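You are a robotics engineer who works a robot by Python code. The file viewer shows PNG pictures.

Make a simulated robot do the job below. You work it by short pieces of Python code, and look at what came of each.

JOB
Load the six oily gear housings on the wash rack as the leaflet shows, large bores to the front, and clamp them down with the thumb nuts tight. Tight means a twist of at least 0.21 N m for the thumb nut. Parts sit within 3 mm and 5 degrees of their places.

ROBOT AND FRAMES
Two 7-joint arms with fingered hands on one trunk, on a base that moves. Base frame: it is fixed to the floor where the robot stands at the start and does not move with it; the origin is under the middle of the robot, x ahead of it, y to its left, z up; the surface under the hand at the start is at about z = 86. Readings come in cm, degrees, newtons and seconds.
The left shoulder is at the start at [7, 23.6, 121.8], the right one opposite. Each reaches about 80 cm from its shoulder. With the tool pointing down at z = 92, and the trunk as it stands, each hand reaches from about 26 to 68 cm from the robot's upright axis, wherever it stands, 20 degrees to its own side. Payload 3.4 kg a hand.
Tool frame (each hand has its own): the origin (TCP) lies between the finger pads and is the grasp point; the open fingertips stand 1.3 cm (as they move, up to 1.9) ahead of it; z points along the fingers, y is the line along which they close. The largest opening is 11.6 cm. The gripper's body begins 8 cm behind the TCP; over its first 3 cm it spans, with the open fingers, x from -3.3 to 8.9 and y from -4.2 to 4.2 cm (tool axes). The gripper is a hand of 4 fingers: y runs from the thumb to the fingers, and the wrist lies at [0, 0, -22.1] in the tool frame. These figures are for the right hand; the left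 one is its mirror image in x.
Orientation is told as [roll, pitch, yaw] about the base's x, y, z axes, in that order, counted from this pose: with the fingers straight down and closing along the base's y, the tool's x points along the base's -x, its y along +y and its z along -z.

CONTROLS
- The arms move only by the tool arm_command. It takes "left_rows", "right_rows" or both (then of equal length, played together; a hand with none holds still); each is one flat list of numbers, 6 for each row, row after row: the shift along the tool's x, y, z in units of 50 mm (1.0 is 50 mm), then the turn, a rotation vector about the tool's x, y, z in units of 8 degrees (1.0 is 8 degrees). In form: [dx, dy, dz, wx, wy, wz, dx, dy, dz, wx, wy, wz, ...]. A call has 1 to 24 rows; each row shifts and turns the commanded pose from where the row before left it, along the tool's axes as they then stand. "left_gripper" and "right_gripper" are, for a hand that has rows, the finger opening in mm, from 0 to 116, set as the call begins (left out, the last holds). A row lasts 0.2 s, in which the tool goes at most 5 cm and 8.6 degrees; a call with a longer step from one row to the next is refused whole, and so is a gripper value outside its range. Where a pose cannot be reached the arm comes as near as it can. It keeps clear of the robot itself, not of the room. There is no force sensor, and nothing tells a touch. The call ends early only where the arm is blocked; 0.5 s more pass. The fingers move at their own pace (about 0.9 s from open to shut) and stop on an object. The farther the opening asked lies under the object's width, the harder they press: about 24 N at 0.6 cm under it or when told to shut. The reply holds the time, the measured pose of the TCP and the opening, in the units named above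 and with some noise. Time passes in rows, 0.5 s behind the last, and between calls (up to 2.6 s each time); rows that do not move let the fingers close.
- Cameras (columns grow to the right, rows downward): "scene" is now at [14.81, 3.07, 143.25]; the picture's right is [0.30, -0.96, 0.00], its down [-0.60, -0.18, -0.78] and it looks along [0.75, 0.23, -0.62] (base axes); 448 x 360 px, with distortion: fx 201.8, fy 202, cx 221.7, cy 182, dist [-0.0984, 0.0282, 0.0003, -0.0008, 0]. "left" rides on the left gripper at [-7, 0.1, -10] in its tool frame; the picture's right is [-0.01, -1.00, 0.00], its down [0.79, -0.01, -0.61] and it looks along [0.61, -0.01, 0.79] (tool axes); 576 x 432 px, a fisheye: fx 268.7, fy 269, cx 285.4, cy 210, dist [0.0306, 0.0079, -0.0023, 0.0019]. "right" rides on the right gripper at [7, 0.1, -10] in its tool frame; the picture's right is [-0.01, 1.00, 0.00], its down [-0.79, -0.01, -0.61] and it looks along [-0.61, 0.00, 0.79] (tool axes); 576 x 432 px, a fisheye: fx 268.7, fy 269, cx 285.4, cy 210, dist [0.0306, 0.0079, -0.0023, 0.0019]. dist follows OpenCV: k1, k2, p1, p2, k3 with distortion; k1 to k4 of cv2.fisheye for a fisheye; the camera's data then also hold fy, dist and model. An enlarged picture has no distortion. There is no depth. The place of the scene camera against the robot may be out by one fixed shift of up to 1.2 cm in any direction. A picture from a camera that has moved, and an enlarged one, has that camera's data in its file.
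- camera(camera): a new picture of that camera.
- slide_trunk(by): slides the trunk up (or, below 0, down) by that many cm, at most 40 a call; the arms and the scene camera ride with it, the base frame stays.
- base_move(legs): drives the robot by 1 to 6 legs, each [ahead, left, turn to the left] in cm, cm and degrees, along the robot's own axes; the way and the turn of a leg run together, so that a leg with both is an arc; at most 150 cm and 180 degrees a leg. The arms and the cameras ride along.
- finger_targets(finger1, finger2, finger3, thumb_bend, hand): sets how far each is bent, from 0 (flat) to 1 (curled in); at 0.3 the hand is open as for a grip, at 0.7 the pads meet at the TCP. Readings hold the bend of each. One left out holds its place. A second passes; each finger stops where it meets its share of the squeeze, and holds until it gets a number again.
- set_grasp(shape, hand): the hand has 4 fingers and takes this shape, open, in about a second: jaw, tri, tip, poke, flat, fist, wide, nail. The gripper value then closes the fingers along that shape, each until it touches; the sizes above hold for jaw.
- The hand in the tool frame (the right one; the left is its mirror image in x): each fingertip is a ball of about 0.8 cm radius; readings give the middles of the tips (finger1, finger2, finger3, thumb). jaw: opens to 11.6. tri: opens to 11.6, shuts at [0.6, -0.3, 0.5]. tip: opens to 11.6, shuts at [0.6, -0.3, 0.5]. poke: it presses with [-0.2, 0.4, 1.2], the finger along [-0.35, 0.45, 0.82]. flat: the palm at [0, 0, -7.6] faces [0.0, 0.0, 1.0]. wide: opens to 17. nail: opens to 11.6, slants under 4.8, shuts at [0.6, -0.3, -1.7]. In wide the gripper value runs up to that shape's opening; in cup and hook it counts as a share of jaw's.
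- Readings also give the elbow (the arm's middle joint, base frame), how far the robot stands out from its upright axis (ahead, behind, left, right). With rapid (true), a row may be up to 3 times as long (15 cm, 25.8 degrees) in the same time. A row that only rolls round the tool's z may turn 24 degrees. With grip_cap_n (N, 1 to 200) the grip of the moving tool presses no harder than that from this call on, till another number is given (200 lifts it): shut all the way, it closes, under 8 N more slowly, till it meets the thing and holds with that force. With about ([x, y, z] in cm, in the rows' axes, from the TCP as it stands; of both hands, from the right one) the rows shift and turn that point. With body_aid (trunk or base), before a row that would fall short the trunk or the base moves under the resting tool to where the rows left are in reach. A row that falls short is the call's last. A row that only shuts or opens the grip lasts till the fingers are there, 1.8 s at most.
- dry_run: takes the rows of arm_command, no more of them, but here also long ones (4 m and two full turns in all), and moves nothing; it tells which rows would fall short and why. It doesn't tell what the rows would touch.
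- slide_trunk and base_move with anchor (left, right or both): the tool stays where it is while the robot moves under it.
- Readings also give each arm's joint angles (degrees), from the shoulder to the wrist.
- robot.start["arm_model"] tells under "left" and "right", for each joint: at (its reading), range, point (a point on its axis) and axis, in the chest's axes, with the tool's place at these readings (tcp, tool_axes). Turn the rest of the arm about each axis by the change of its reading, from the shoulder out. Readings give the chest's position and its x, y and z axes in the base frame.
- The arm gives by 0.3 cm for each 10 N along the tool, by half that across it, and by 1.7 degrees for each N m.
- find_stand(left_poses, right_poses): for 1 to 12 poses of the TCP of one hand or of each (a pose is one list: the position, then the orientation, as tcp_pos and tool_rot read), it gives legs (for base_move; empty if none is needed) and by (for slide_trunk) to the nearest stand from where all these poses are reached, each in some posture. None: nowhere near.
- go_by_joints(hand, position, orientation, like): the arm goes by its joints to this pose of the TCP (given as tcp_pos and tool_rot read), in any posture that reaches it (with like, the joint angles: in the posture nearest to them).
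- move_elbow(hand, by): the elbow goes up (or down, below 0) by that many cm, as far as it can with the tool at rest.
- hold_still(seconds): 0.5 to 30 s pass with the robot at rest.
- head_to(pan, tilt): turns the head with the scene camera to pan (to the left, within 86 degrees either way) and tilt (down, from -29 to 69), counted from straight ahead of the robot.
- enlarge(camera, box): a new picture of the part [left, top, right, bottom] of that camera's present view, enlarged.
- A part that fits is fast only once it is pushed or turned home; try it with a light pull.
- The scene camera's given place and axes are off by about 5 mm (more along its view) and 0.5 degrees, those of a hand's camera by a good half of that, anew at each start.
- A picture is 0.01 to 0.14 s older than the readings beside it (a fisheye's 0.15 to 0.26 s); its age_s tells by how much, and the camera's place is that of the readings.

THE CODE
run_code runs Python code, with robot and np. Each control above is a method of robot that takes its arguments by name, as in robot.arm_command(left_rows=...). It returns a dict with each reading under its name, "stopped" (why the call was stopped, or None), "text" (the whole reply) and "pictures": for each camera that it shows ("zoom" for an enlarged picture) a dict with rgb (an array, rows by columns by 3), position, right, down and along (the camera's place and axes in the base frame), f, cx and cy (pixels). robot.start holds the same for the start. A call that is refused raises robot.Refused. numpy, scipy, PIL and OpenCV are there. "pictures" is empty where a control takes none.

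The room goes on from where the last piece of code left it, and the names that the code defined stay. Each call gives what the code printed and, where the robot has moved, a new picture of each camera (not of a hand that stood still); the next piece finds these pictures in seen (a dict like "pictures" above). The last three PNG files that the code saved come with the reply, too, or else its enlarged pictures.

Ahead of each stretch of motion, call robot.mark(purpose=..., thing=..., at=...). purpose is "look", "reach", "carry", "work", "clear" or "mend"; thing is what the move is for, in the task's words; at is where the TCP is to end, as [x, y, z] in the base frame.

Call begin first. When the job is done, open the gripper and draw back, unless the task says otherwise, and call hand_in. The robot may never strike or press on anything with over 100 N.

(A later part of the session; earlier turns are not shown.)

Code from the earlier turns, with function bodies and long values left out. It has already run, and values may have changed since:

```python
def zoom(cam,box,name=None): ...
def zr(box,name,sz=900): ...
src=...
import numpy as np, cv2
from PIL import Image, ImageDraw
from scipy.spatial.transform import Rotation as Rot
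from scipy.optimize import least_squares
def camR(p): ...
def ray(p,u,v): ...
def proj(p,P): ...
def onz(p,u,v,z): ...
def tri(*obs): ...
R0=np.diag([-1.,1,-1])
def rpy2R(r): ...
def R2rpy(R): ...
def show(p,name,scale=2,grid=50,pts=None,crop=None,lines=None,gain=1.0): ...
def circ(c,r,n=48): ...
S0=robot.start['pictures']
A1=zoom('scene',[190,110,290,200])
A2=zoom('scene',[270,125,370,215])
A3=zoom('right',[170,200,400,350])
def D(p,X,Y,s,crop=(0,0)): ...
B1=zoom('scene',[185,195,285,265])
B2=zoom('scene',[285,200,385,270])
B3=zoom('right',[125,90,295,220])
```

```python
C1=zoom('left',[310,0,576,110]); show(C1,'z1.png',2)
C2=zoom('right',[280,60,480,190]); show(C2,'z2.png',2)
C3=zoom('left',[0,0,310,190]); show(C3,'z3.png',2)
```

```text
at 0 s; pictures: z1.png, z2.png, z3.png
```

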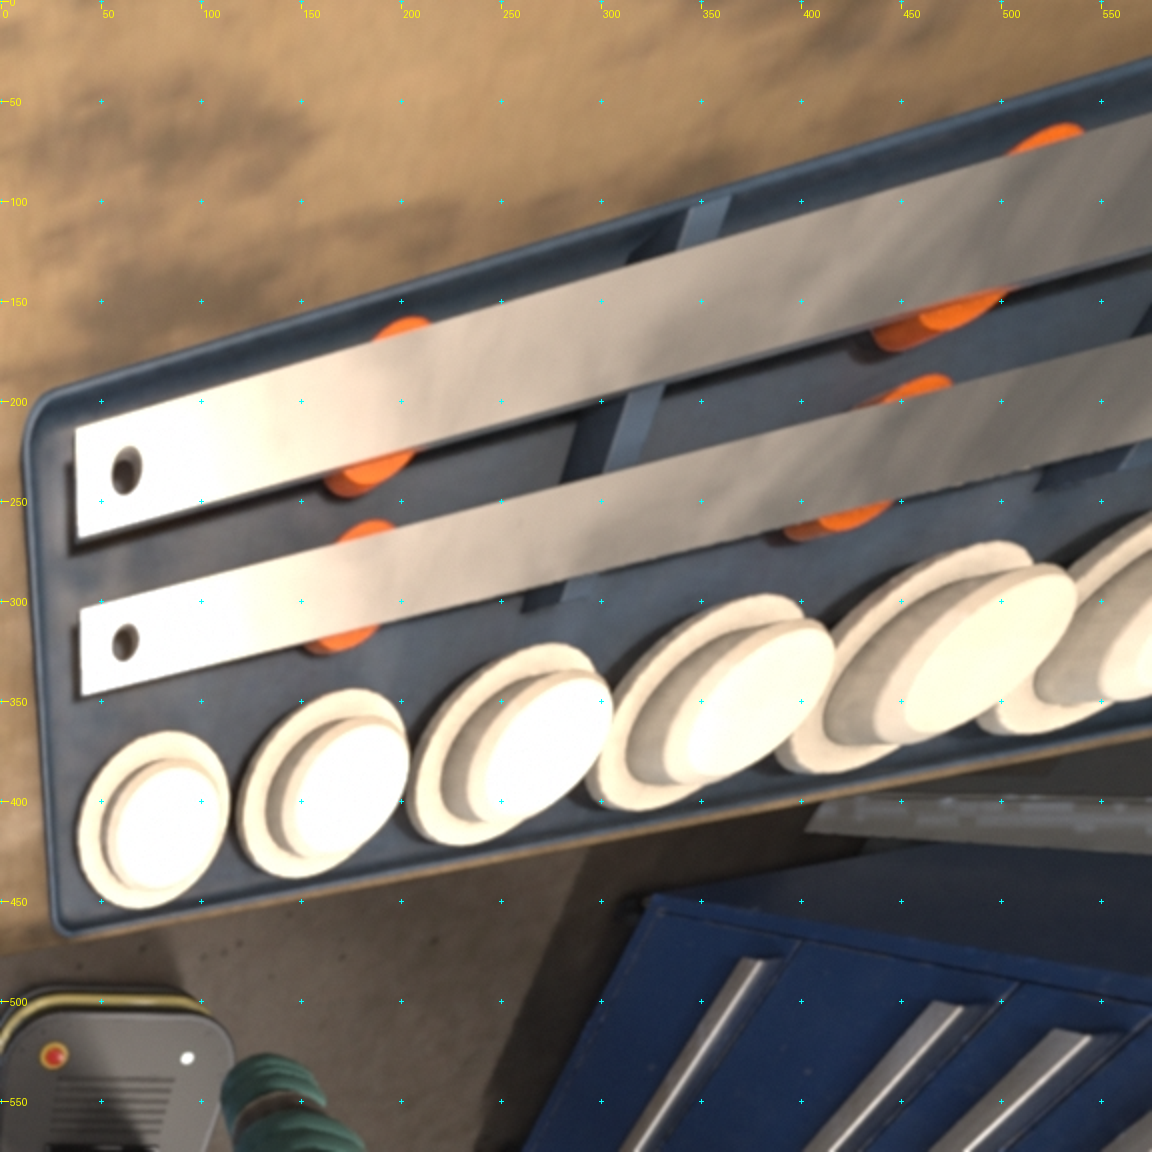

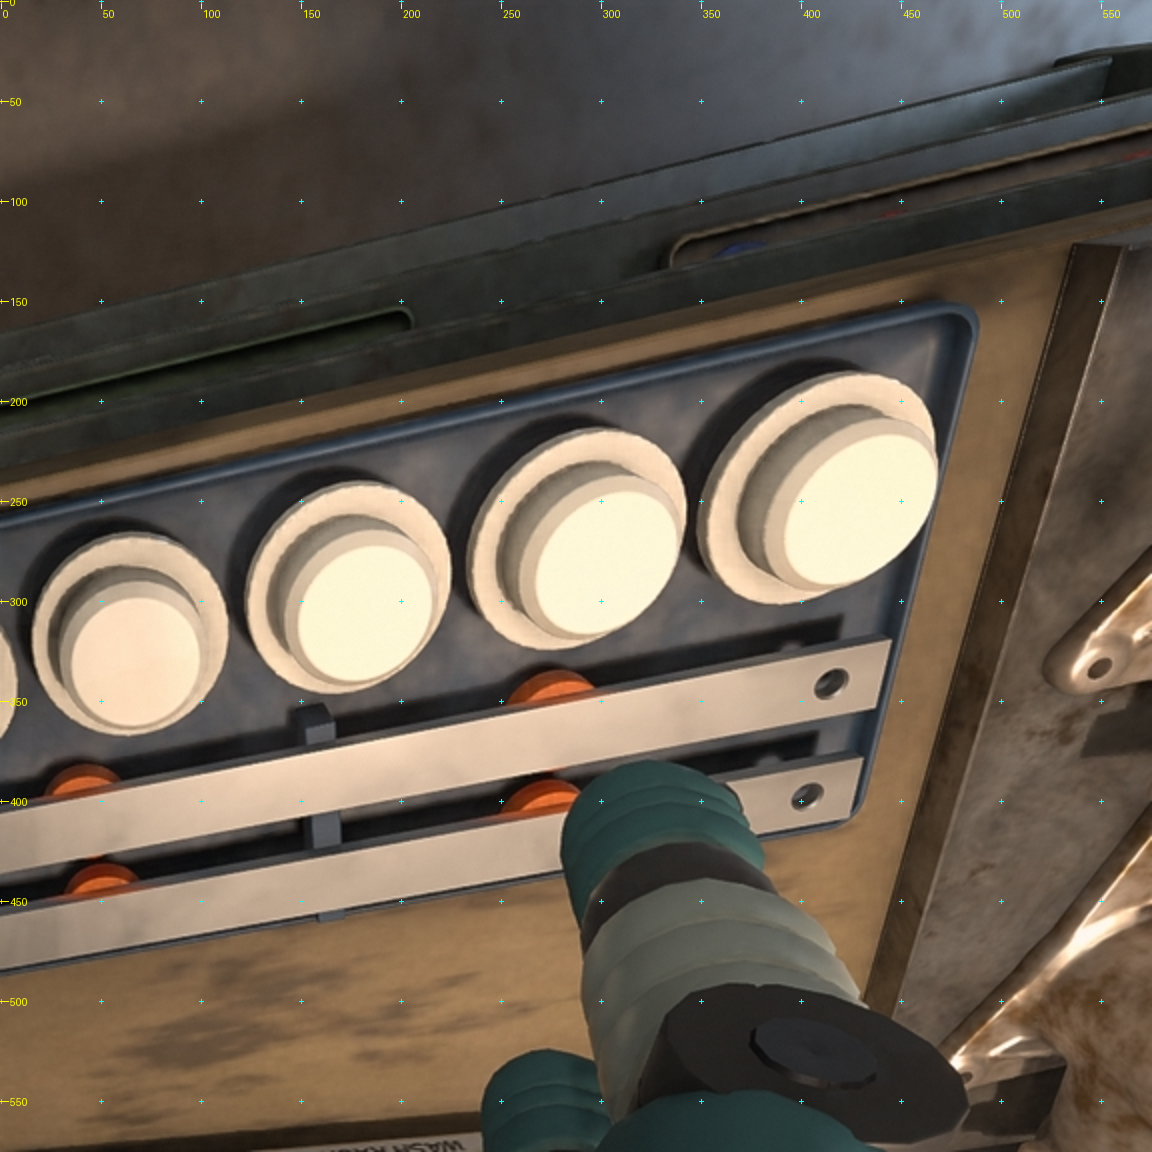

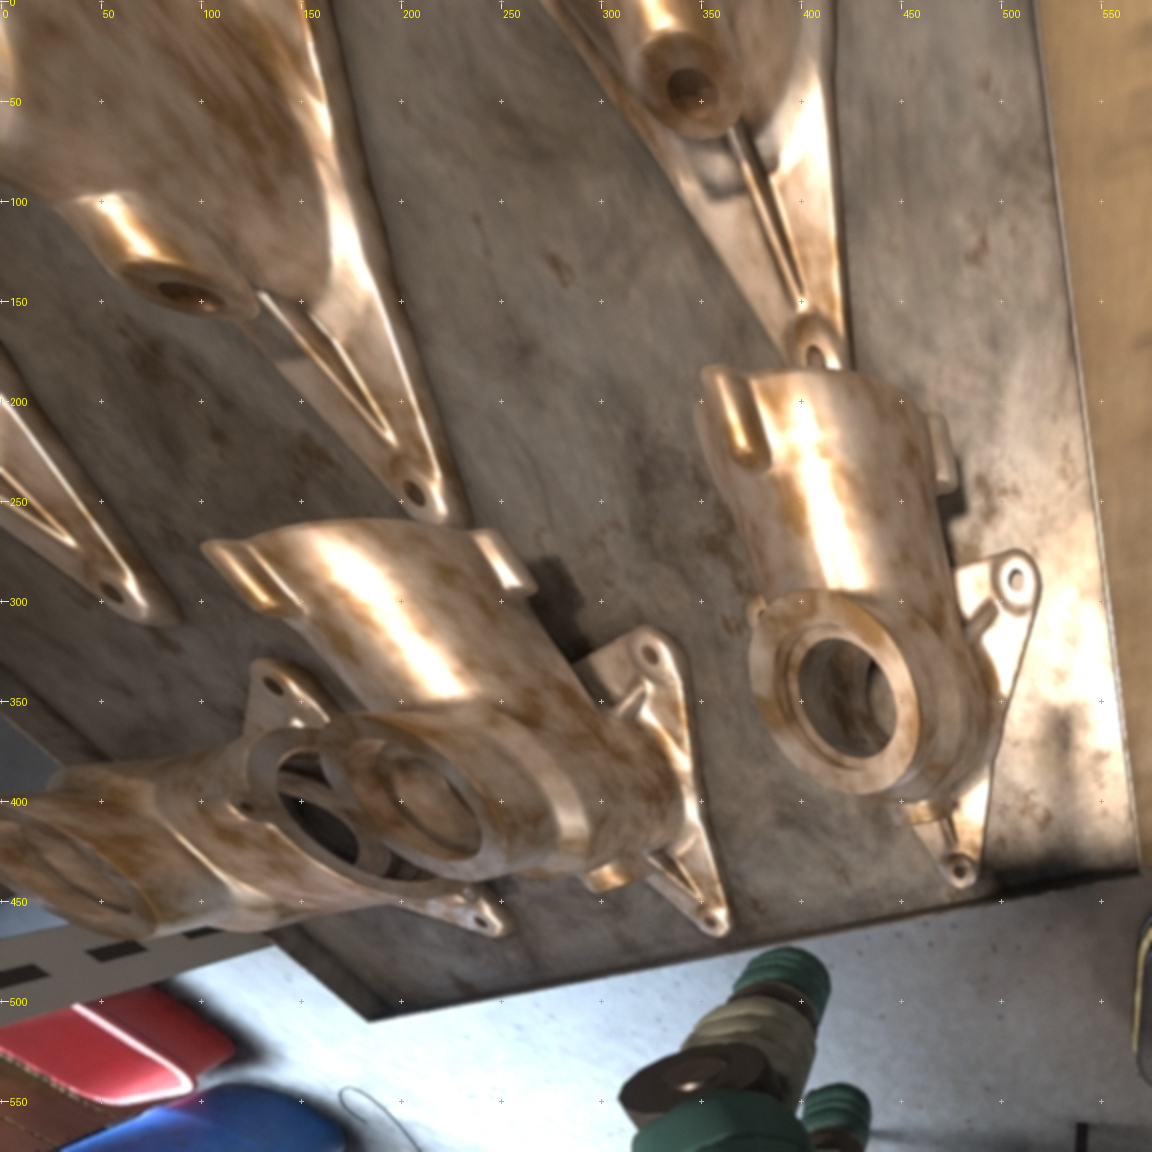

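```python
src2='''
def corr(p,cam,CAL):
    c=CAL[cam]; R=camR(p); q=dict(p)
    q['position']=np.array(p['position'])+R@c[:3]
    R2=R@Rot.from_rotvec(np.radians(c[3:6])).as_matrix()
    q['right'],q['down'],q['along']=R2.T
    return q
'''
open('geo.py','a').write(src2); exec(src2)
OBS=[]
def ob(name,cam,p,X,Y,s,sig=0.8): OBS.append((name,cam,{k:v for k,v in p.items() if k!='rgb'},X/s-.5,Y/s-.5,sig))
s='scene'
for n,X,Y in [('b1L',186,259),('b2L',211,161),('c1',190,386),('c2',446,408),('c3',706,432),('c4',975,456)]: ob(n,s,B1,X,Y,2.4)
for n,X,Y in [('b1R',803,336),('b2R',745,235),('c5',164,405),('c6',429,427),('n1',605,546),('n2',717,558),('n3',833,562),('n4',946,573),('w1',552,453),('w2',659,463),('w3',767,467),('w4',875,477)]: ob(n,s,B2,X,Y,2.4)
for n,X,Y in [('hFL',429,627),('hFM',826,676),('hBL',491,420),('hBM',832,456),('sFL',234,604),('sBL',323,402),('tFL',219,313),('tBL',319,138)]: ob(n,s,A1,X,Y,2.4)
for n,X,Y in [('hFM',57,533),('hFR',469,583),('hBM',63,320),('hBR',412,356),('sFR',695,610),('sBR',603,376)]: ob(n,s,A2,X,Y,2.4)
s='right'
for n,X,Y in [('hFM',756,404),('hFR',400,433),('hBM',763,631),('hBR',464,651),('sFR',220,450),('sBR',314,661),('b2R',50,229),('tFR',136,721)]: ob(n,s,A3,X,Y,2)
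for n,X,Y in [('b1R',336,818),('b2R',401,928),('n1',487,502),('n2',380,525),('n3',278,554),('n4',176,577),('w1',551,617),('w2',450,637),('w3',356,664),('c6',676,556),('c5',952,499)]: ob(n,s,B3,X,Y,2)
for n,X,Y in [('b1L',831,683),('b2L',807,796),('c1',860,509),('c2',607,562),('c3',365,614),('c4',135,662)]: ob(n,s,C2,X,Y,2)
s='left'
for n,X,Y in [('b1L',125,642),('b2L',126,470),('c4',990,651)]: ob(n,s,C1,X,Y,2)
CAL={k:np.zeros(6) for k in ('scene','right','left')}
PT={}
def solve(groups,extra=None,verbose=True):
    names=sorted({o[0] for o in OBS}); cams=['scene','right','left']
    x0=[*np.concatenate([CAL[c] for c in cams])]
    for n in names:
        if n not in PT:
            o=[o for o in OBS if o[0]==n][0]; PT[n]=onz(o[2],o[3],o[4],90)
        x0+=list(PT[n])
    def un(x):
        return {c:x[6*i:6*i+6] for i,c in enumerate(cams)},{n:x[18+3*i:21+3*i] for i,n in enumerate(names)}
    def res(x):
        C,P=un(x); r=[]; cache={}
        for n,c,p,u,v,sg in OBS:
            r+=list((proj(corr(p,c,C),P[n])-[u,v])/sg)
        r+=list(C['scene']/[.7,.7,.8,.4,.4,.4])+list(C['right']/[.2,.2,.25,.25,.25,.25])+list(C['left']/[.2,.2,.25,.25,.25,.25])
        for g in groups:
            g=[n for n in g if n in P]
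            m=np.mean([P[n][2] for n in g]); r+=[(P[n][2]-m)/.02 for n in g]
        if extra: r+=extra(P)
        return np.array(r)
    S=least_squares(res,np.array(x0)); C,P=un(S.x); CAL.update(C); PT.update(P)
    if verbose:
        print('cost',S.cost,len(S.fun)); print(CAL)
        for n in names: print(n,P[n])
        for i,o in enumerate(OBS):
            if np.abs(S.fun[2*i:2*i+2]).max()>2: print('res',o[0],o[1],S.fun[2*i:2*i+2])
G=[['b1L','b2L','b1R','b2R'],['c%d'%i for i in range(1,7)],['n1','n2','n3','n4'],['w1','w2','w3','w4'],['hFL','hFM','hFR','hBL','hBM','hBR','sFL','sBL','sFR','sBR'],['tFL','tBL','tFR','tBR']]
def ex(P):
    r=[]
    for k in ('FL','BL','FR','BR'):
        if 't'+k in P: r+=list((P['t'+k][:2]-P['s'+k][:2])/.03)
    return r
solve(G,ex)
```

```text
cost 290.0152976037537 175
{'scene': array([ 0.47, -1.34, -1.35, -0.32, -2.1 , -1.07]), 'right': array([ 0.75,  0.8 , -2.12, -0.23,  1.21, -1.13]), 'left': array([ 0.72, -1.16,  1.96,  0.42, -2.84,  0.58])}
b1L [57.43 25.76 91.86]
b1R [ 69.7  -28.19  91.88]
b2L [61.48 26.56 91.89]
b2R [ 74.07 -27.2   91.88]
c1 [50.8  22.2  94.52]
c2 [52.52 14.72 94.52]
c3 [54.26  7.25 94.51]
c4 [56.08 -0.34 94.54]
c5 [57.72 -7.63 94.51]
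c6 [ 59.44 -15.2   94.52]
hBL [101.22  26.24  92.  ]
hBM [103.58   8.13  92.  ]
hBR [105.91  -9.97  92.  ]
hFL [82.26 23.64 92.  ]
hFM [84.49  5.55 92.  ]
hFR [ 86.82 -12.53  92.  ]
n1 [ 59.33 -21.23  91.24]
n2 [ 60.05 -24.45  91.23]
n3 [ 61.   -27.7   91.23]
n4 [ 61.75 -30.89  91.23]
sBL [100.11  35.53  92.  ]
sBR [107.08 -19.33  92.  ]
sFL [81.11 32.97 91.99]
sFR [ 88.14 -21.91  92.  ]
tBL [100.11  35.53 107.19]
tFL [ 81.12  32.96 107.19]
tFR [ 88.14 -21.9  107.19]
w1 [ 63.22 -20.39  90.44]
w2 [ 63.93 -23.63  90.44]
w3 [ 64.9  -26.83  90.44]
w4 [ 65.65 -30.12  90.44]
res b1L scene [-3.43 -0.4 ]
res b2L scene [-2.72  4.43]
res c4 scene [ 2.81 -2.41]
res c5 scene [ 2.05 -1.28]
res b1L right [0.63 3.27]
res b2L right [-0.25 -2.91]
res b1L left [3.57 1.76]
res b2L left [ 0.66 -3.17]
res c4 left [-2.84  0.17]
at 0 s; pictures: none, as the robot has not moved
```

```python
def warp(src,dst):
    H,W=dst['rgb'].shape[:2]; u,v=np.meshgrid(np.arange(W),np.arange(H))
    d=np.stack([(u-dst['cx'])/dst['f'],(v-dst['cy'])/dst.get('fy',dst['f']),np.ones_like(u,float)],-1).reshape(-1,3)@camR(dst).T
    q=proj(src,np.array(src['position'])+d).reshape(H,W,2).astype(np.float32)
    return cv2.remap(src['rgb'],q[...,0],q[...,1],cv2.INTER_CUBIC)
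for nm,z,c in [('A1',A1,'scene'),('B2',B2,'scene'),('C1',C1,'left'),('C2',C2,'right'),('B3',B3,'right'),('A3',A3,'right')]:
    w=warp(S0[c],z)
    g=lambda a:cv2.GaussianBlur(cv2.cvtColor(a,cv2.COLOR_RGB2GRAY),(0,0),2).astype(np.float32)
    m=(w.sum(2)>0)
    H,W=m.shape
    out=[]
    for (x,y) in [(.25,.25),(.75,.25),(.25,.75),(.75,.75)]:
        sl=(slice(int(y*H)-60,int(y*H)+60),slice(int(x*W)-60,int(x*W)+60))
        try:
            M=np.eye(2,3,dtype=np.float32); cc,M=cv2.findTransformECC(g(w)[sl],g(z['rgb'])[sl],M,cv2.MOTION_TRANSLATION); out.append((round(cc,2),M[:,2].round(2)))
        except Exception as e: out.append(None)
    print(nm,{k:z[k] for k in ('position','along','f','cx','cy')},out)
    if nm in('C1',): Image.fromarray(np.hstack([w,z['rgb']])).save('z1.png')
for n in ['b1L','b2L','c4','c1','b1R','b2R','n1','n4']:
    oo=[o for o in OBS if o[0]==n]
    for i in range(len(oo)):
        for j in range(i): print(n,oo[i][1],oo[j][1],tri(oo[i][2:5],oo[j][2:5]))
```

```text
A1 {'position': array([ 14.81,   3.07, 143.25]), 'along': array([ 0.75,  0.23, -0.62]), 'f': 786.6, 'cx': 150.2, 'cy': 287.3} [(0.86, array([ 0.59, -0.41], dtype=float32)), (0.84, array([1.3 , 2.52], dtype=float32)), (0.97, array([1.19, 0.99], dtype=float32)), (0.98, array([1.36, 0.84], dtype=float32))]
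B2 {'position': array([ 14.81,   3.07, 143.25]), 'along': array([ 0.75,  0.23, -0.62]), 'f': 808.8, 'cx': -256.5, 'cy': -46.5} [(0.98, array([0.21, 1.27], dtype=float32)), (0.97, array([1.08, 1.25], dtype=float32)), (0.97, array([1.72, 1.71], dtype=float32)), (0.94, array([1.11, 1.62], dtype=float32))]
C1 {'position': array([ 54.  ,  32.26, 122.4 ]), 'along': array([-0.61, -0.01, -0.79]), 'f': 281.2, 'cx': -27.2, 'cy': 602.8} [None, None, (0.99, array([0.33, 0.4 ], dtype=float32)), (0.96, array([0.21, 0.17], dtype=float32))]
C2 {'position': array([ 43.45,  -5.19, 131.46]), 'along': array([ 0.61, -0.  , -0.8 ]), 'f': 577.4, 'cx': 12.7, 'cy': 526.2} [(0.92, array([1.2 , 0.76], dtype=float32)), (0.98, array([0.93, 0.75], dtype=float32)), (0.99, array([1.36, 1.09], dtype=float32)), (0.99, array([0.73, 0.94], dtype=float32))]
B3 {'position': array([ 43.45,  -5.19, 131.46]), 'along': array([ 0.61, -0.  , -0.8 ]), 'f': 760.3, 'cx': 546.8, 'cy': 476.2} [(0.96, array([0.69, 0.77], dtype=float32)), (0.95, array([1.62, 0.54], dtype=float32)), (0.97, array([1.76, 1.59], dtype=float32)), (0.98, array([2.09, 1.37], dtype=float32))]
A3 {'position': array([ 43.45,  -5.19, 131.46]), 'along': array([ 0.61, -0.  , -0.8 ]), 'f': 579.5, 'cx': 288.9, 'cy': 124.1} [(0.99, array([0.62, 0.92], dtype=float32)), (0.99, array([0.75, 0.93], dtype=float32)), (0.99, array([0.97, 0.91], dtype=float32)), (0.99, array([0.3 , 1.74], dtype=float32))]
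b1L right scene (array([58.23, 23.6 , 90.71]), [0.181, 0.181])
b1L left scene (array([58.77, 24.47, 89.73]), [0.516, 0.516])
b1L left right (array([58.64, 24.66, 88.93]), [0.111, 0.111])
b2L right scene (array([62.5 , 24.35, 90.92]), [0.201, 0.201])
b2L left scene (array([63.3 , 25.33, 89.71]), [0.549, 0.549])
b2L left right (array([63.19, 25.56, 88.93]), [0.085, 0.085])
c4 right scene (array([56.45, -1.67, 92.7 ]), [0.037, 0.037])
c4 left scene (array([56.5 , -2.22, 95.04]), [1.672, 1.672])
c4 left right (array([56.5 , -2.07, 96.19]), [1.156, 1.156])
c1 right scene (array([52.04, 20.91, 92.56]), [0.145, 0.145])
b1R right scene (array([ 69.14, -29.97,  90.33]), [0.39, 0.39])
b2R right scene (array([ 73.16, -28.89,  90.72]), [0.376, 0.376])
b2R right scene (array([ 73.29, -28.96,  90.6 ]), [0.376, 0.376])
b2R right right (array([ 43.45,  -5.19, 131.46]), [0.0, 0.0])
n1 right scene (array([ 59.16, -22.77,  89.45]), [0.253, 0.253])
n4 right scene (array([ 61.6 , -32.88,  88.91]), [0.34, 0.34])
at 0 s; pictures: z1.png
```

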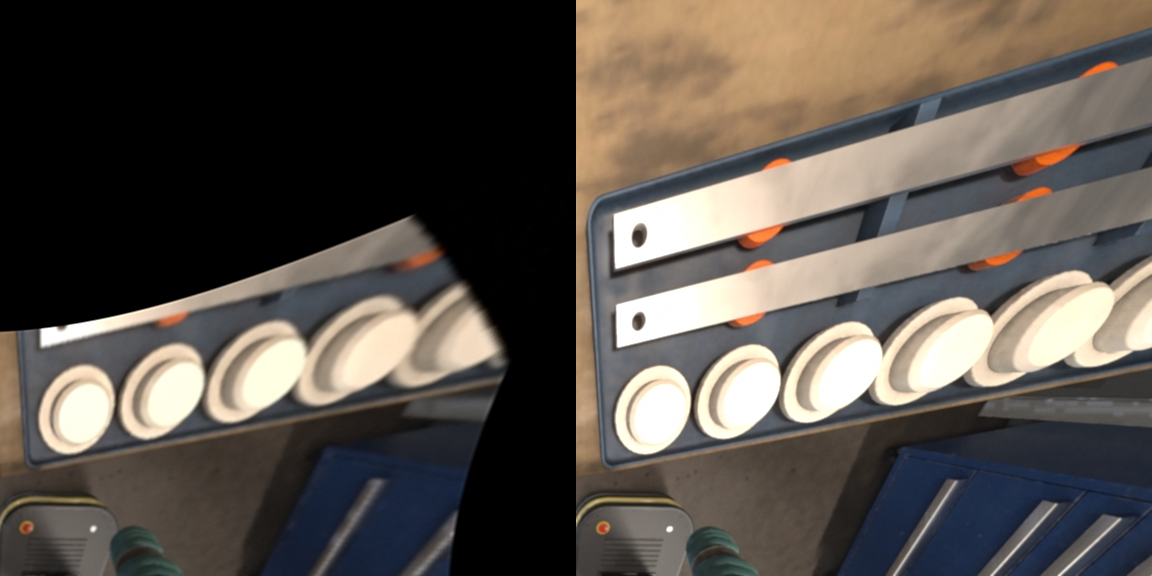

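```python
OBS=[(('c5' if (n=='c4' and c=='left') else n),c,p,u+.5,v+.5,sg) for n,c,p,u,v,sg in OBS]
def ob(name,cam,p,X,Y,s,sig=0.8,crop=(0,0)): OBS.append((name,cam,{k:v for k,v in p.items() if k!='rgb'},X/s+crop[0],Y/s+crop[1],sig))
def D(p,X,Y,s,crop=(0,0)): return (p,X/s+crop[0],Y/s+crop[1])
src=open('geo.py').read().replace('(u-x0+.5)*scale,(v-y0+.5)*scale','(u-x0)*scale,(v-y0)*scale'); open('geo.py','w').write(src); exec(src)
CAL={k:np.zeros(6) for k in ('scene','right','left')}
solve(G,ex)
```

```text
cost 12.17212781890009 175
{'scene': array([ 0.03,  0.23, -0.16, -0.19, -0.61, -0.22]), 'right': array([ 0.09, -0.05, -0.26, -0.14, -0.04,  0.03]), 'left': array([ 0.08, -0.18, -0.03,  0.14, -0.1 , -0.05])}
b1L [58.69 24.7  89.25]
b1R [ 69.82 -30.25  89.25]
b2L [63.22 25.6  89.25]
b2R [ 74.31 -29.37  89.25]
c1 [52.23 21.8  91.32]
c2 [53.79 14.1  91.32]
c3 [55.37  6.38 91.32]
c4 [56.92 -1.38 91.32]
c5 [58.5  -9.03 91.32]
c6 [ 60.07 -16.88  91.32]
hBL [103.29  24.13  89.35]
hBM [105.21   5.67  89.35]
hBR [107.16 -12.79  89.35]
hFL [83.88 22.06 89.35]
hFM [85.74  3.63 89.35]
hFR [ 87.67 -14.82  89.35]
n1 [ 59.61 -22.97  88.3 ]
n2 [ 60.26 -26.29  88.3 ]
n3 [ 61.14 -29.65  88.3 ]
n4 [ 61.82 -32.95  88.3 ]
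sBL [102.36  33.62  89.35]
sBR [108.14 -22.36  89.35]
sFL [82.92 31.57 89.35]
sFR [ 88.8  -24.38  89.35]
tBL [102.36  33.62 104.77]
tFL [ 82.92  31.56 104.77]
tFR [ 88.81 -24.36 104.77]
w1 [ 63.62 -22.24  87.48]
w2 [ 64.26 -25.58  87.48]
w3 [ 65.17 -28.89  87.48]
w4 [ 65.84 -32.27  87.48]
at 0 s; pictures: none, as the robot has not moved
```

```python
def fs(**k):
    try:
        r=robot.find_stand(**k); print(r['text'])
    except robot.Refused as e: print('REF',e)
for P in ([105.2,5.7,93,0,0,0],[105.2,5.7,93,0,-30,0],[105.2,5.7,93,0,-45,0],[102.4,33.6,105,0,0,0],[108,-22.4,105,0,0,0],[85.7,3.6,93,0,0,0]):
    print(P); fs(right_poses=[P]); fs(left_poses=[P])
z=zoom('left',[270,80,450,340]); show(z,'z1.png',1.6); E1=z
z=zoom('scene',[20,220,400,360]); show(z,'z2.png',2.4,gain=1.6); E2=z
show(S0['scene'],'z3.png',2.4,gain=1.5)
```

```text
[105.2, 5.7, 93, 0, 0, 0]
legs: None
by: None
legs: [[82.5, -60.0, 0.0]]
by: 0.0
[105.2, 5.7, 93, 0, -30, 0]
legs: [[22.5, 7.5, 0.0], [0.0, 0.0, 60.0]]
by: -10.0
legs: [[22.5, 0.0, 0.0], [0.0, 0.0, -60.0]]
by: -10.0
[105.2, 5.7, 93, 0, -45, 0]
legs: [[22.5, 0.0, 0.0], [0.0, 0.0, 60.0]]
by: 0.0
legs: [[22.5, 0.0, 0.0], [0.0, 0.0, -60.0]]
by: 0.0
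[102.4, 33.6, 105, 0, 0, 0]
legs: None
by: None
legs: None
by: None
[108, -22.4, 105, 0, 0, 0]
legs: [[82.5, -60.0, 0.0], [0.0, 0.0, 60.0]]
by: 0.0
legs: [[60.0, -67.5, 0.0]]
by: 0.0
[85.7, 3.6, 93, 0, 0, 0]
legs: [[22.5, 7.5, 0.0], [0.0, 0.0, 30.0]]
by: 0.0
legs: [[22.5, -7.5, 0.0], [0.0, 0.0, -30.0]]
by: 0.0
at 0 s; pictures: scene, z1.png, z2.png, z3.png
```

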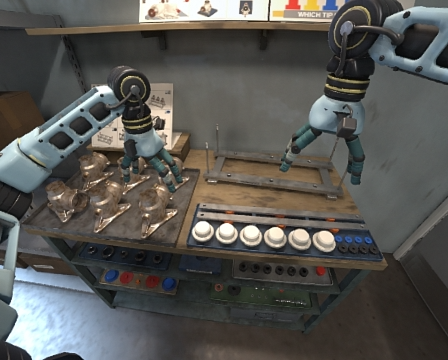

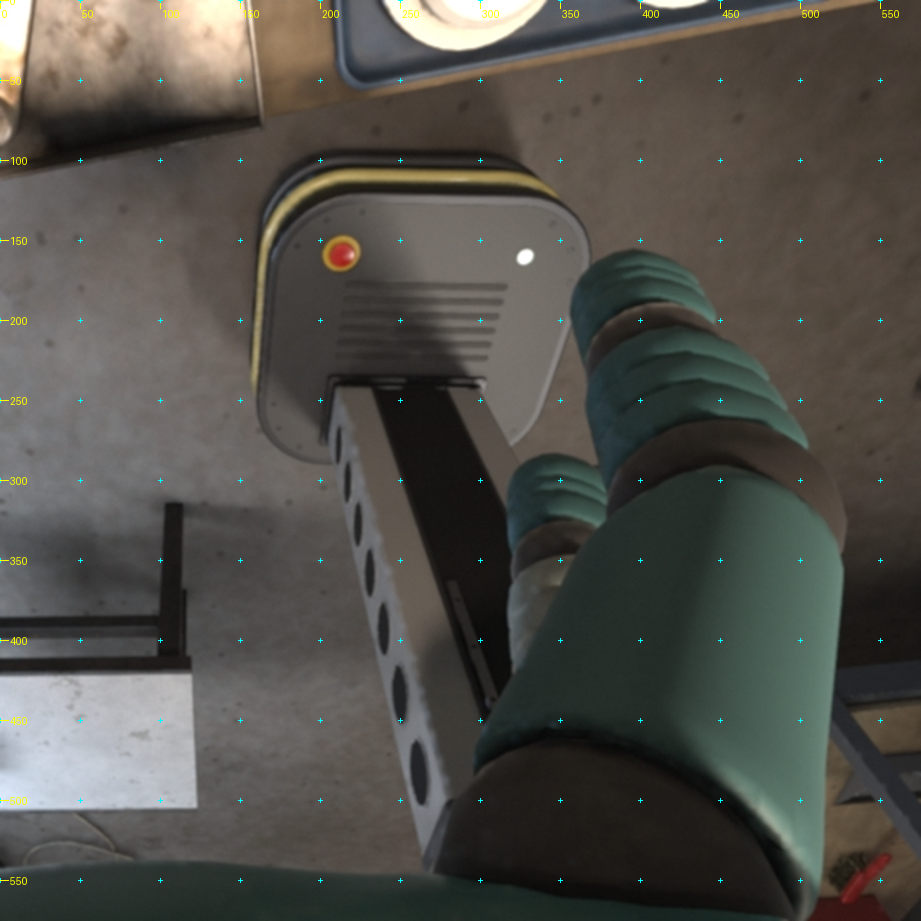

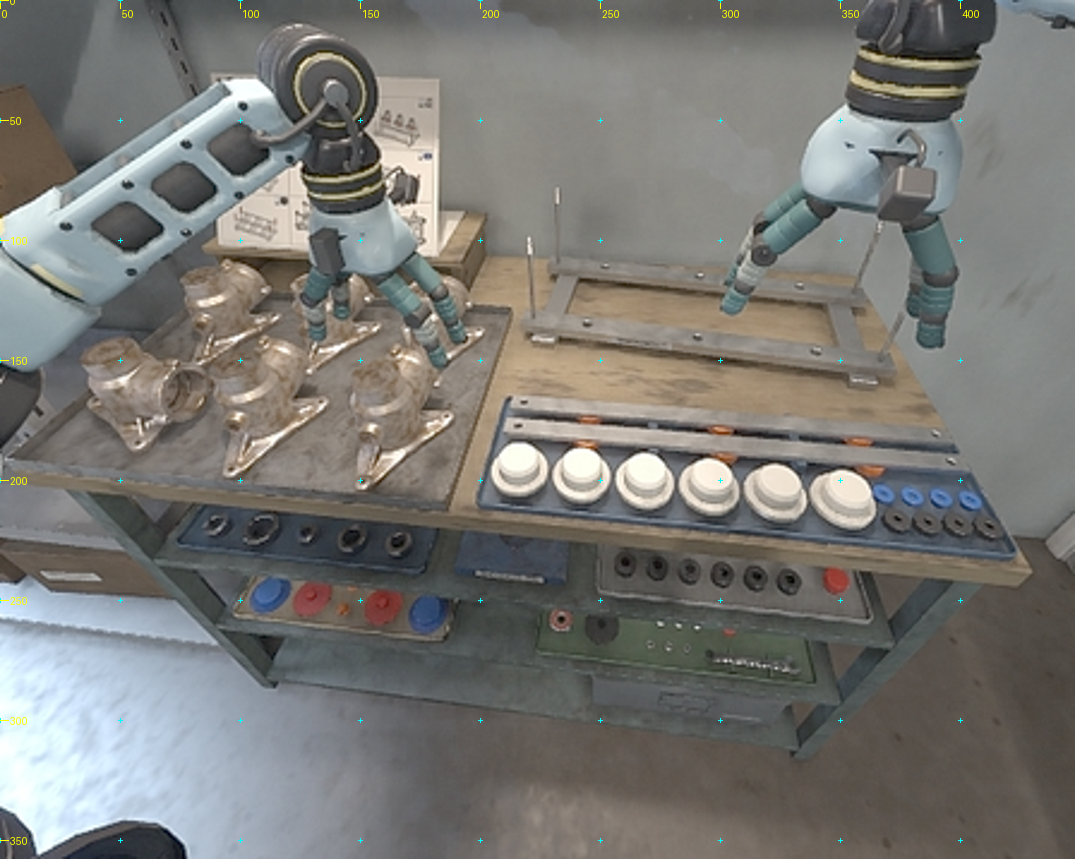

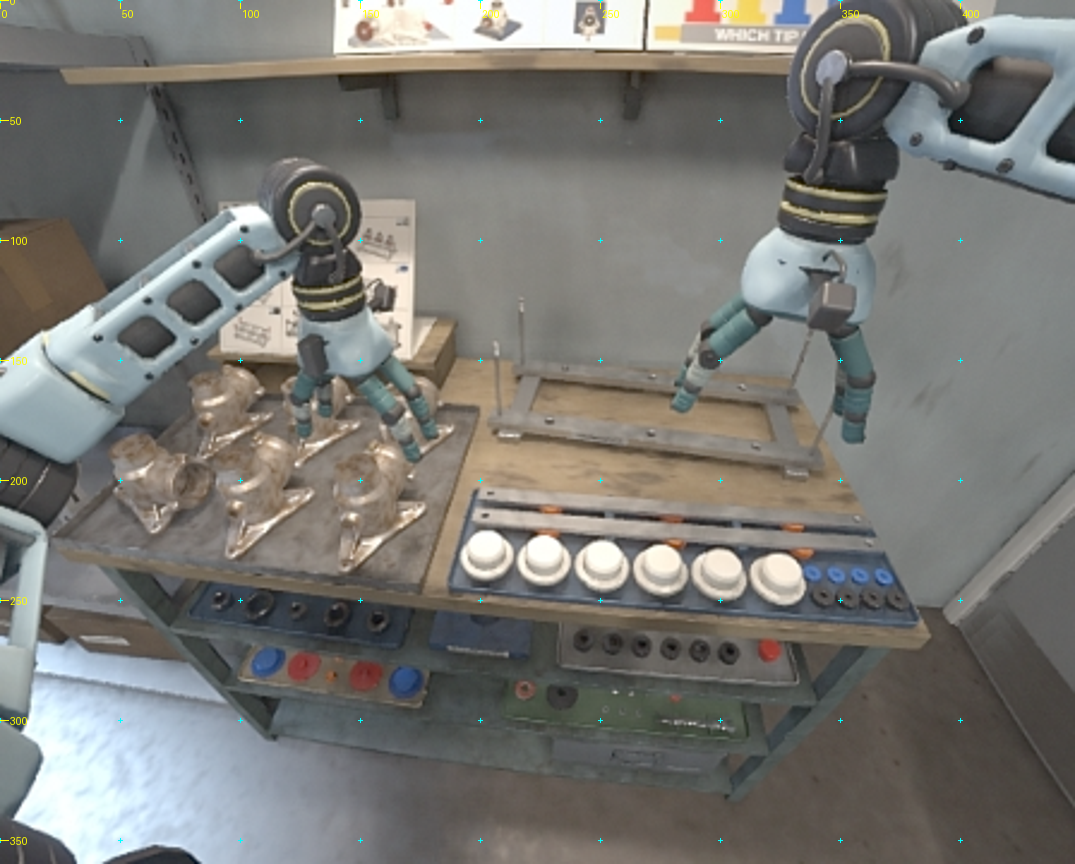

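```python
Sc=corr(S0['scene'],'scene',CAL); Lc=corr(S0['left'],'left',CAL); Rc=corr(S0['right'],'right',CAL)
E2c=corr(E2,'scene',CAL); E1c=corr(E1,'left',CAL)
f=lambda p,X,Y,s,z: onz(p,X/s,Y/s,z)
print('bench FR corner',f(E2c,1031,567,2.4,86),f(corr(B3,'right',CAL),30,452,2,86))
print('bench front',f(E2c,460,512,2.4,86),f(E2c,5,470,2.4,86), f(E1c,262,118,1.6,86))
print('bench BR',f(corr(A2,'scene',CAL),608,318,2.4,86),f(corr(A3,'right',CAL),315,723,2,86))
print('bench back',f(corr(A1,'scene',CAL),65,381,2.4,86))
print('leg FR floor',f(E2c,797,758,2.4,0),'leg FL floor',f(E2c,275,687,2.4,0))
for z in (0,10,20,25,30): print(z,'base front',f(E1c,420,152,1.6,z),f(E1c,420,197,1.6,z),'left',f(E1c,255,330,1.6,z),'right',f(E1c,590,260,1.6,z),'back',f(E1c,320,462,1.6,z))
print('wall floor',f(Sc,950,610,2.4,0),f(Sc,1075,830,2.4,0), f(Sc,890,605,2.4,0))
print('tray',f(E2c,512,308,2.4,88),f(E2c,447,504,2.4,88),f(E2c,5,456,2.4,88))
print('box',f(E2c,487,257,2.4,86))
# shelf
for z in (135,140,145,150): print('shelf',z,f(Sc,65,72,2.4,z),f(Sc,780,58,2.4,z))
```

```text
bench FR corner [ 59.26 -37.43  86.  ] [ 58.79 -37.32  86.  ]
bench front [45.96 27.45 86.  ] [33.13 88.64 86.  ] [45.44 29.03 86.  ]
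bench BR [120.73 -24.82  86.  ] [121.01 -24.81  86.  ]
bench back [105.48  51.34  86.  ]
leg FR floor [ 60.43 -34.34   0.  ] leg FL floor [36.58 84.66  0.  ]
0 base front [20.15 -2.79  0.  ] [13.31 -4.08  0.  ] left [-10.32  20.55   0.  ] right [  3.18 -34.22   0.  ] back [-39.45   5.89   0.  ]
10 base front [22.93  0.07 10.  ] [16.65 -1.11 10.  ] left [-5.05 21.5  10.  ] right [  7.35 -28.79  10.  ] back [-31.79   8.04  10.  ]
20 base front [25.71  2.93 20.  ] [19.99  1.85 20.  ] left [ 0.23 22.45 20.  ] right [ 11.52 -23.36  20.  ] back [-24.14  10.19  20.  ]
25 base front [27.1   4.36 25.  ] [21.66  3.33 25.  ] left [ 2.86 22.93 25.  ] right [ 13.6  -20.65  25.  ] back [-20.31  11.27  25.  ]
30 base front [28.49  5.79 30.  ] [23.33  4.82 30.  ] left [ 5.5 23.4 30. ] right [ 15.69 -17.93  30.  ] back [-16.49  12.34  30.  ]
wall floor [ 137.5  -107.63    0.  ] [  78.78 -115.19    0.  ] [133.83 -87.21   0.  ]
tray [86.05 37.07 88.  ] [45.38 28.61 88.  ] [34.07 88.17 88.  ]
box [104.93  51.01  86.  ]
shelf 135 [-362.57 -576.41  135.  ] [-375.48   37.58  135.  ]
shelf 140 [-131.83 -221.93  140.  ] [-136.84   16.4   140.  ]
shelf 145 [ 98.91 132.54 145.  ] [101.79  -4.78 145.  ]
shelf 150 [329.64 487.02 150.  ] [340.43 -25.96 150.  ]
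at 0 s; pictures: none, as the robot has not moved
```

```python
AM=robot.start['arm_model']
src3='''
def fk(h,q,full=False):
    m=AM[h]; R=np.eye(3); t=np.zeros(3); pts=[]; axs=[]
    for i in range(7):
        p=np.array(m['point'][i]); a=np.array(m['axis'][i]); a=a/np.linalg.norm(a)
        pts.append(R@p+t); axs.append(R@a)
        Ri=Rot.from_rotvec(a*np.radians(q[i]-m['at'][i])).as_matrix()
        t=t+R@(p-Ri@p); R=R@Ri
    P=R@np.array(m['tcp'])+t; T=R@np.array(m['tool_axes']).T
    return (P,T,np.array(pts),np.array(axs)) if full else (P,T)
def ik(h,P,T,q0,mar=3,iters=80,w=0.0):
    lo,hi=np.array(AM[h]['range']).T; lo=lo+mar; hi=hi-mar; q=np.clip(np.array(q0,float),lo,hi)
    for it in range(iters):
        p,t,pts,ax=fk(h,q,True)
        e=np.r_[P-p,20*Rot.from_matrix(T@t.T).as_rotvec()]
        if np.linalg.norm(e)<.02: break
        J=np.vstack([np.cross(ax,p-pts).T,20*ax.T]); fr=np.ones(7,bool)
        for k in range(3):
            Jf=J*fr; dq=np.degrees(Jf.T@np.linalg.solve(Jf@Jf.T+2*np.eye(6),e))
            bad=((q<=lo)&(dq<0))|((q>=hi)&(dq>0))
            if not bad.any(): break
            fr&=~bad
        dq*=min(1,15/max(1e-9,np.abs(dq).max())); q=np.clip(q+dq,lo,hi)
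    return q,np.linalg.norm(e)
def Rz(a): return Rot.from_euler('z',a,degrees=True).as_matrix()
BY=11.6
def b2w(u,v,z=0): return Rz(BY)@np.array([u,v,z],float)
def w2b(P): return Rz(-BY)@np.array(P,float)
'''
open('geo.py','a').write(src3); exec(src3)
for n in sorted(PT): print(n,w2b(PT[n]))
for h in ('left','right'):
    for q in ([90,0,0,2,0,0,0],[90,90,0,2,0,0,0],[90,90,0,30,0,0,0],[0,0,0,90,0,0,0]):
        P,T,pts,ax=fk(h,q,True); print(h,q,P,pts[3],pts[5],np.linalg.norm(pts[5]-pts[1]).round(2),T[:,0],T[:,2])
```

```text
b1L [62.46 12.39 89.25]
b1R [ 62.31 -43.67  89.25]
b2L [67.08 12.37 89.25]
b2R [ 66.88 -43.71  89.25]
c1 [55.54 10.85 91.32]
c2 [55.52  2.99 91.32]
c3 [55.52 -4.89 91.32]
c4 [ 55.48 -12.8   91.32]
c5 [ 55.49 -20.61  91.32]
c6 [ 55.44 -28.62  91.32]
hBL [106.03   2.87  89.35]
hBM [104.2  -15.6   89.35]
hBR [102.4  -34.07  89.35]
hFL [86.61  4.74 89.35]
hFM [ 84.72 -13.69  89.35]
hFR [ 82.9  -32.14  89.35]
n1 [ 53.77 -34.49  88.3 ]
n2 [ 53.74 -37.87  88.3 ]
n3 [ 53.93 -41.34  88.3 ]
n4 [ 53.93 -44.71  88.3 ]
sBL [107.03  12.35  89.35]
sBR [101.43 -43.65  89.35]
sFL [87.57 14.25 89.35]
sFR [ 82.09 -41.74  89.35]
tBL [107.03  12.35 104.77]
tFL [ 87.58  14.25 104.77]
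tFR [ 82.09 -41.72 104.77]
w1 [ 57.85 -34.57  87.48]
w2 [ 57.81 -37.98  87.48]
w3 [ 58.03 -41.4   87.48]
w4 [ 58.01 -44.85  87.48]
left [90, 0, 0, 2, 0, 0, 0] [86.55 23.48  2.11] [33.98 23.49  3.  ] [64.41 23.48  1.28] 57.79 [0. 1. 0.] [ 1.   -0.    0.04]
left [90, 90, 0, 2, 0, 0, 0] [  6.63 103.39   1.96] [ 6.62 50.82  2.95] [ 6.63 81.25  1.18] 57.79 [-1.  0. -0.] [-0.    1.    0.04]
left [90, 90, 0, 30, 0, 0, 0] [ 6.56 97.7  26.75] [ 6.62 50.82  2.95] [ 6.59 78.53 15.67] 57.22 [-1.  0. -0.] [-0.    0.87  0.5 ]
left [0, 0, 0, 90, 0, 0, 0] [ 62.09  23.51 -30.01] [  9.59  23.52 -27.28] [ 39.94  23.51 -30.06] 44.91 [0. 1. 0.] [ 1. -0.  0.]
right [90, 0, 0, 2, 0, 0, 0] [ 86.54 -23.74   2.09] [ 33.98 -23.74   2.96] [ 64.42 -23.75   1.24] 57.8 [0. 1. 0.] [ 1.   -0.    0.04]
right [90, 90, 0, 2, 0, 0, 0] [   6.63 -103.65    1.76] [  6.63 -51.09   2.84] [  6.63 -81.53   1.  ] 57.8 [ 1. -0.  0.] [-0.   -1.    0.03]
right [90, 90, 0, 30, 0, 0, 0] [  6.56 -98.01  26.56] [  6.63 -51.09   2.84] [  6.58 -78.83  15.51] 57.23 [1. 0. 0.] [-0.   -0.87  0.5 ]
right [0, 0, 0, 90, 0, 0, 0] [ 62.1  -23.7  -30.04] [  9.59 -23.71 -27.33] [ 39.96 -23.71 -30.11] 44.91 [-0.  1.  0.] [1. 0. 0.]
at 0 s; pictures: none, as the robot has not moved
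```

```python
zr([535,305,576,340],'z1.png',1000)
z=zoom('scene',[90,120,150,165]); show(z,'z2.png',2.4,grid=0)
H1=zoom('scene',[35,165,125,240]); show(H1,'z3.png',2.4)
```

```text
at 0 s; pictures: z1.png, z2.png, z3.png
```

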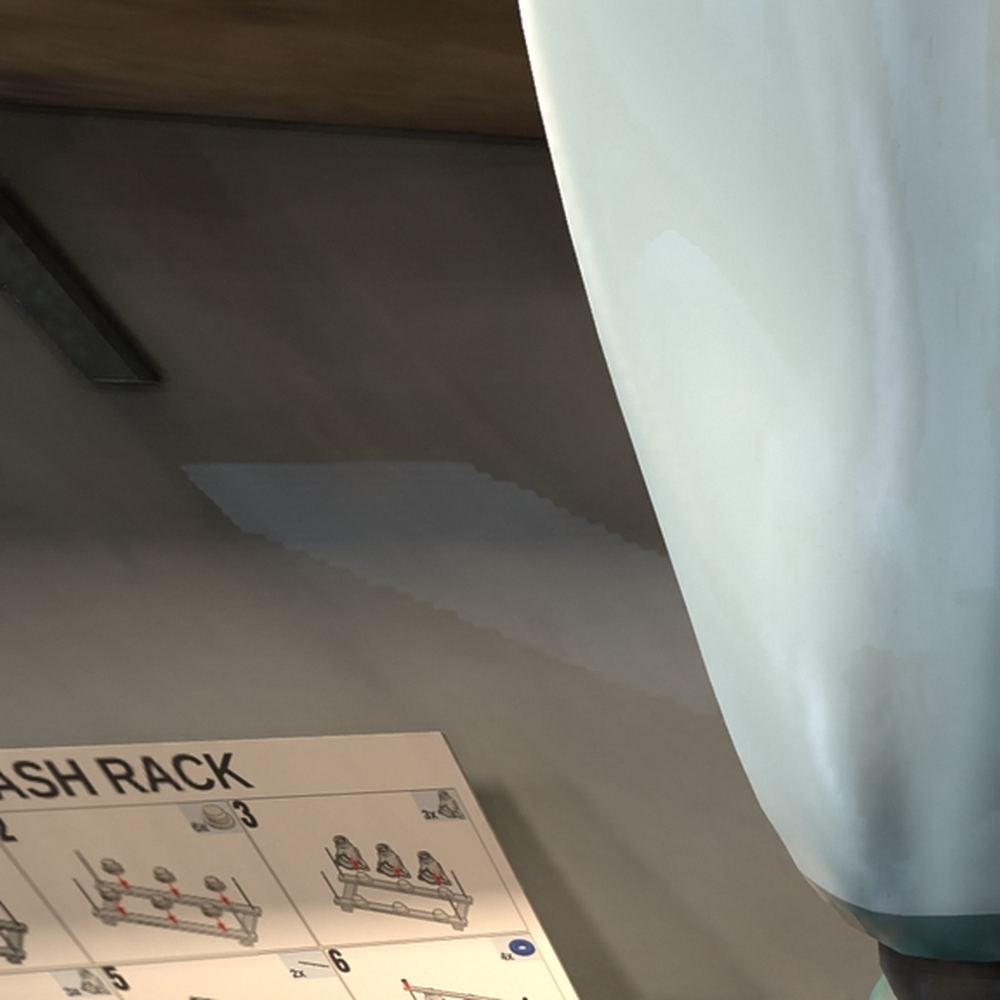

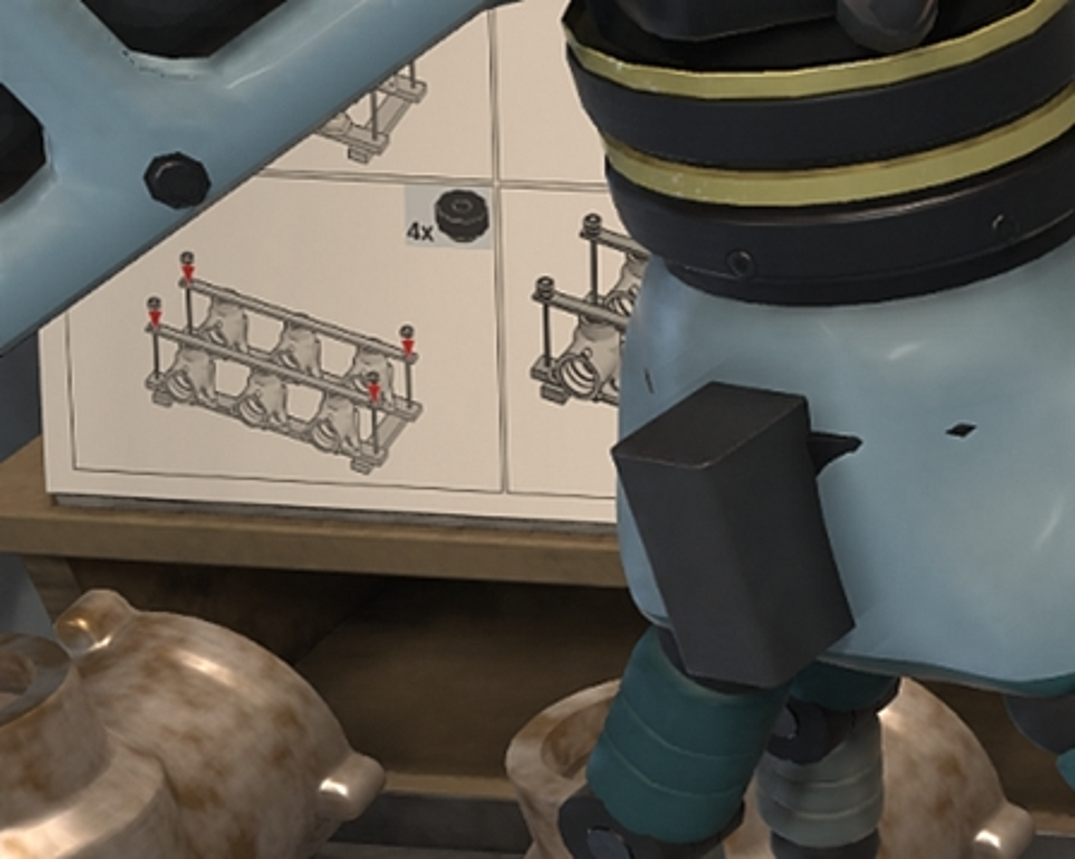

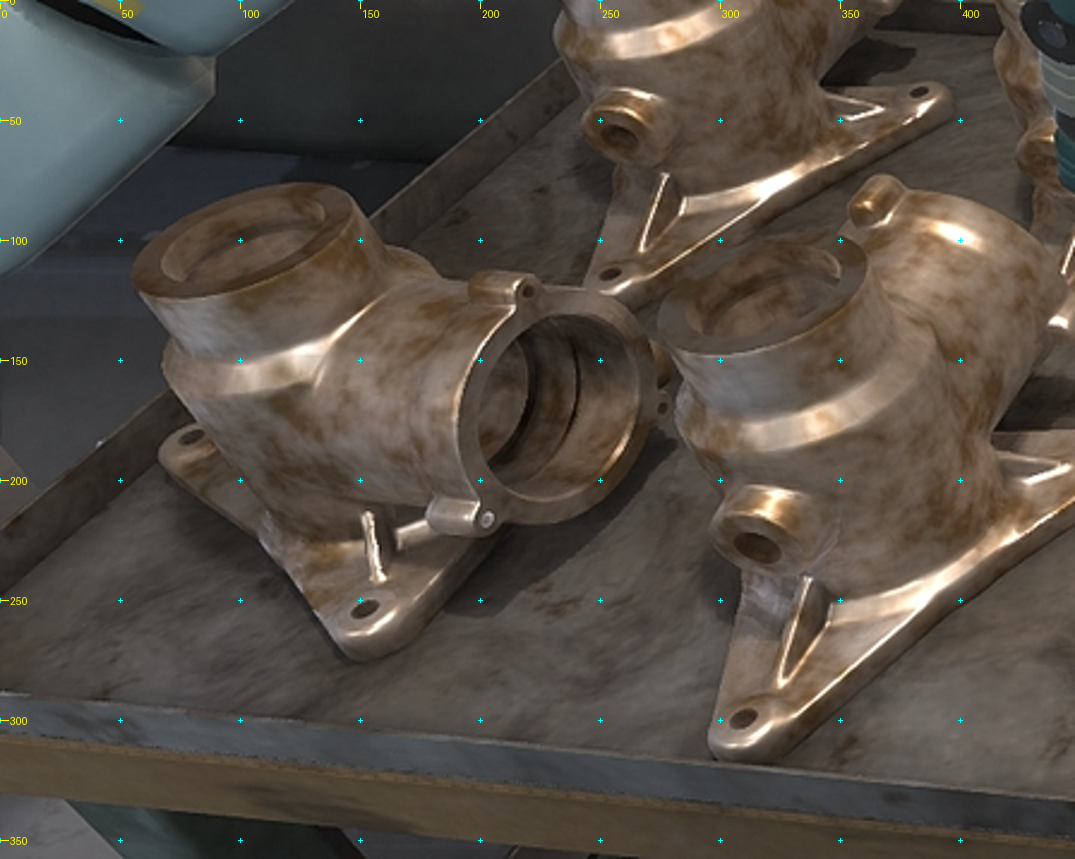

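```python
H2=zoom('scene',[95,170,185,242]); show(H2,'z1.png',2.4)
H3=zoom('left',[130,0,270,125]); show(H3,'z2.png',2)
H4=zoom('right',[465,60,576,250]); show(H4,'z3.png',2)
```

```text
at 0 s; pictures: z1.png, z2.png, z3.png
```

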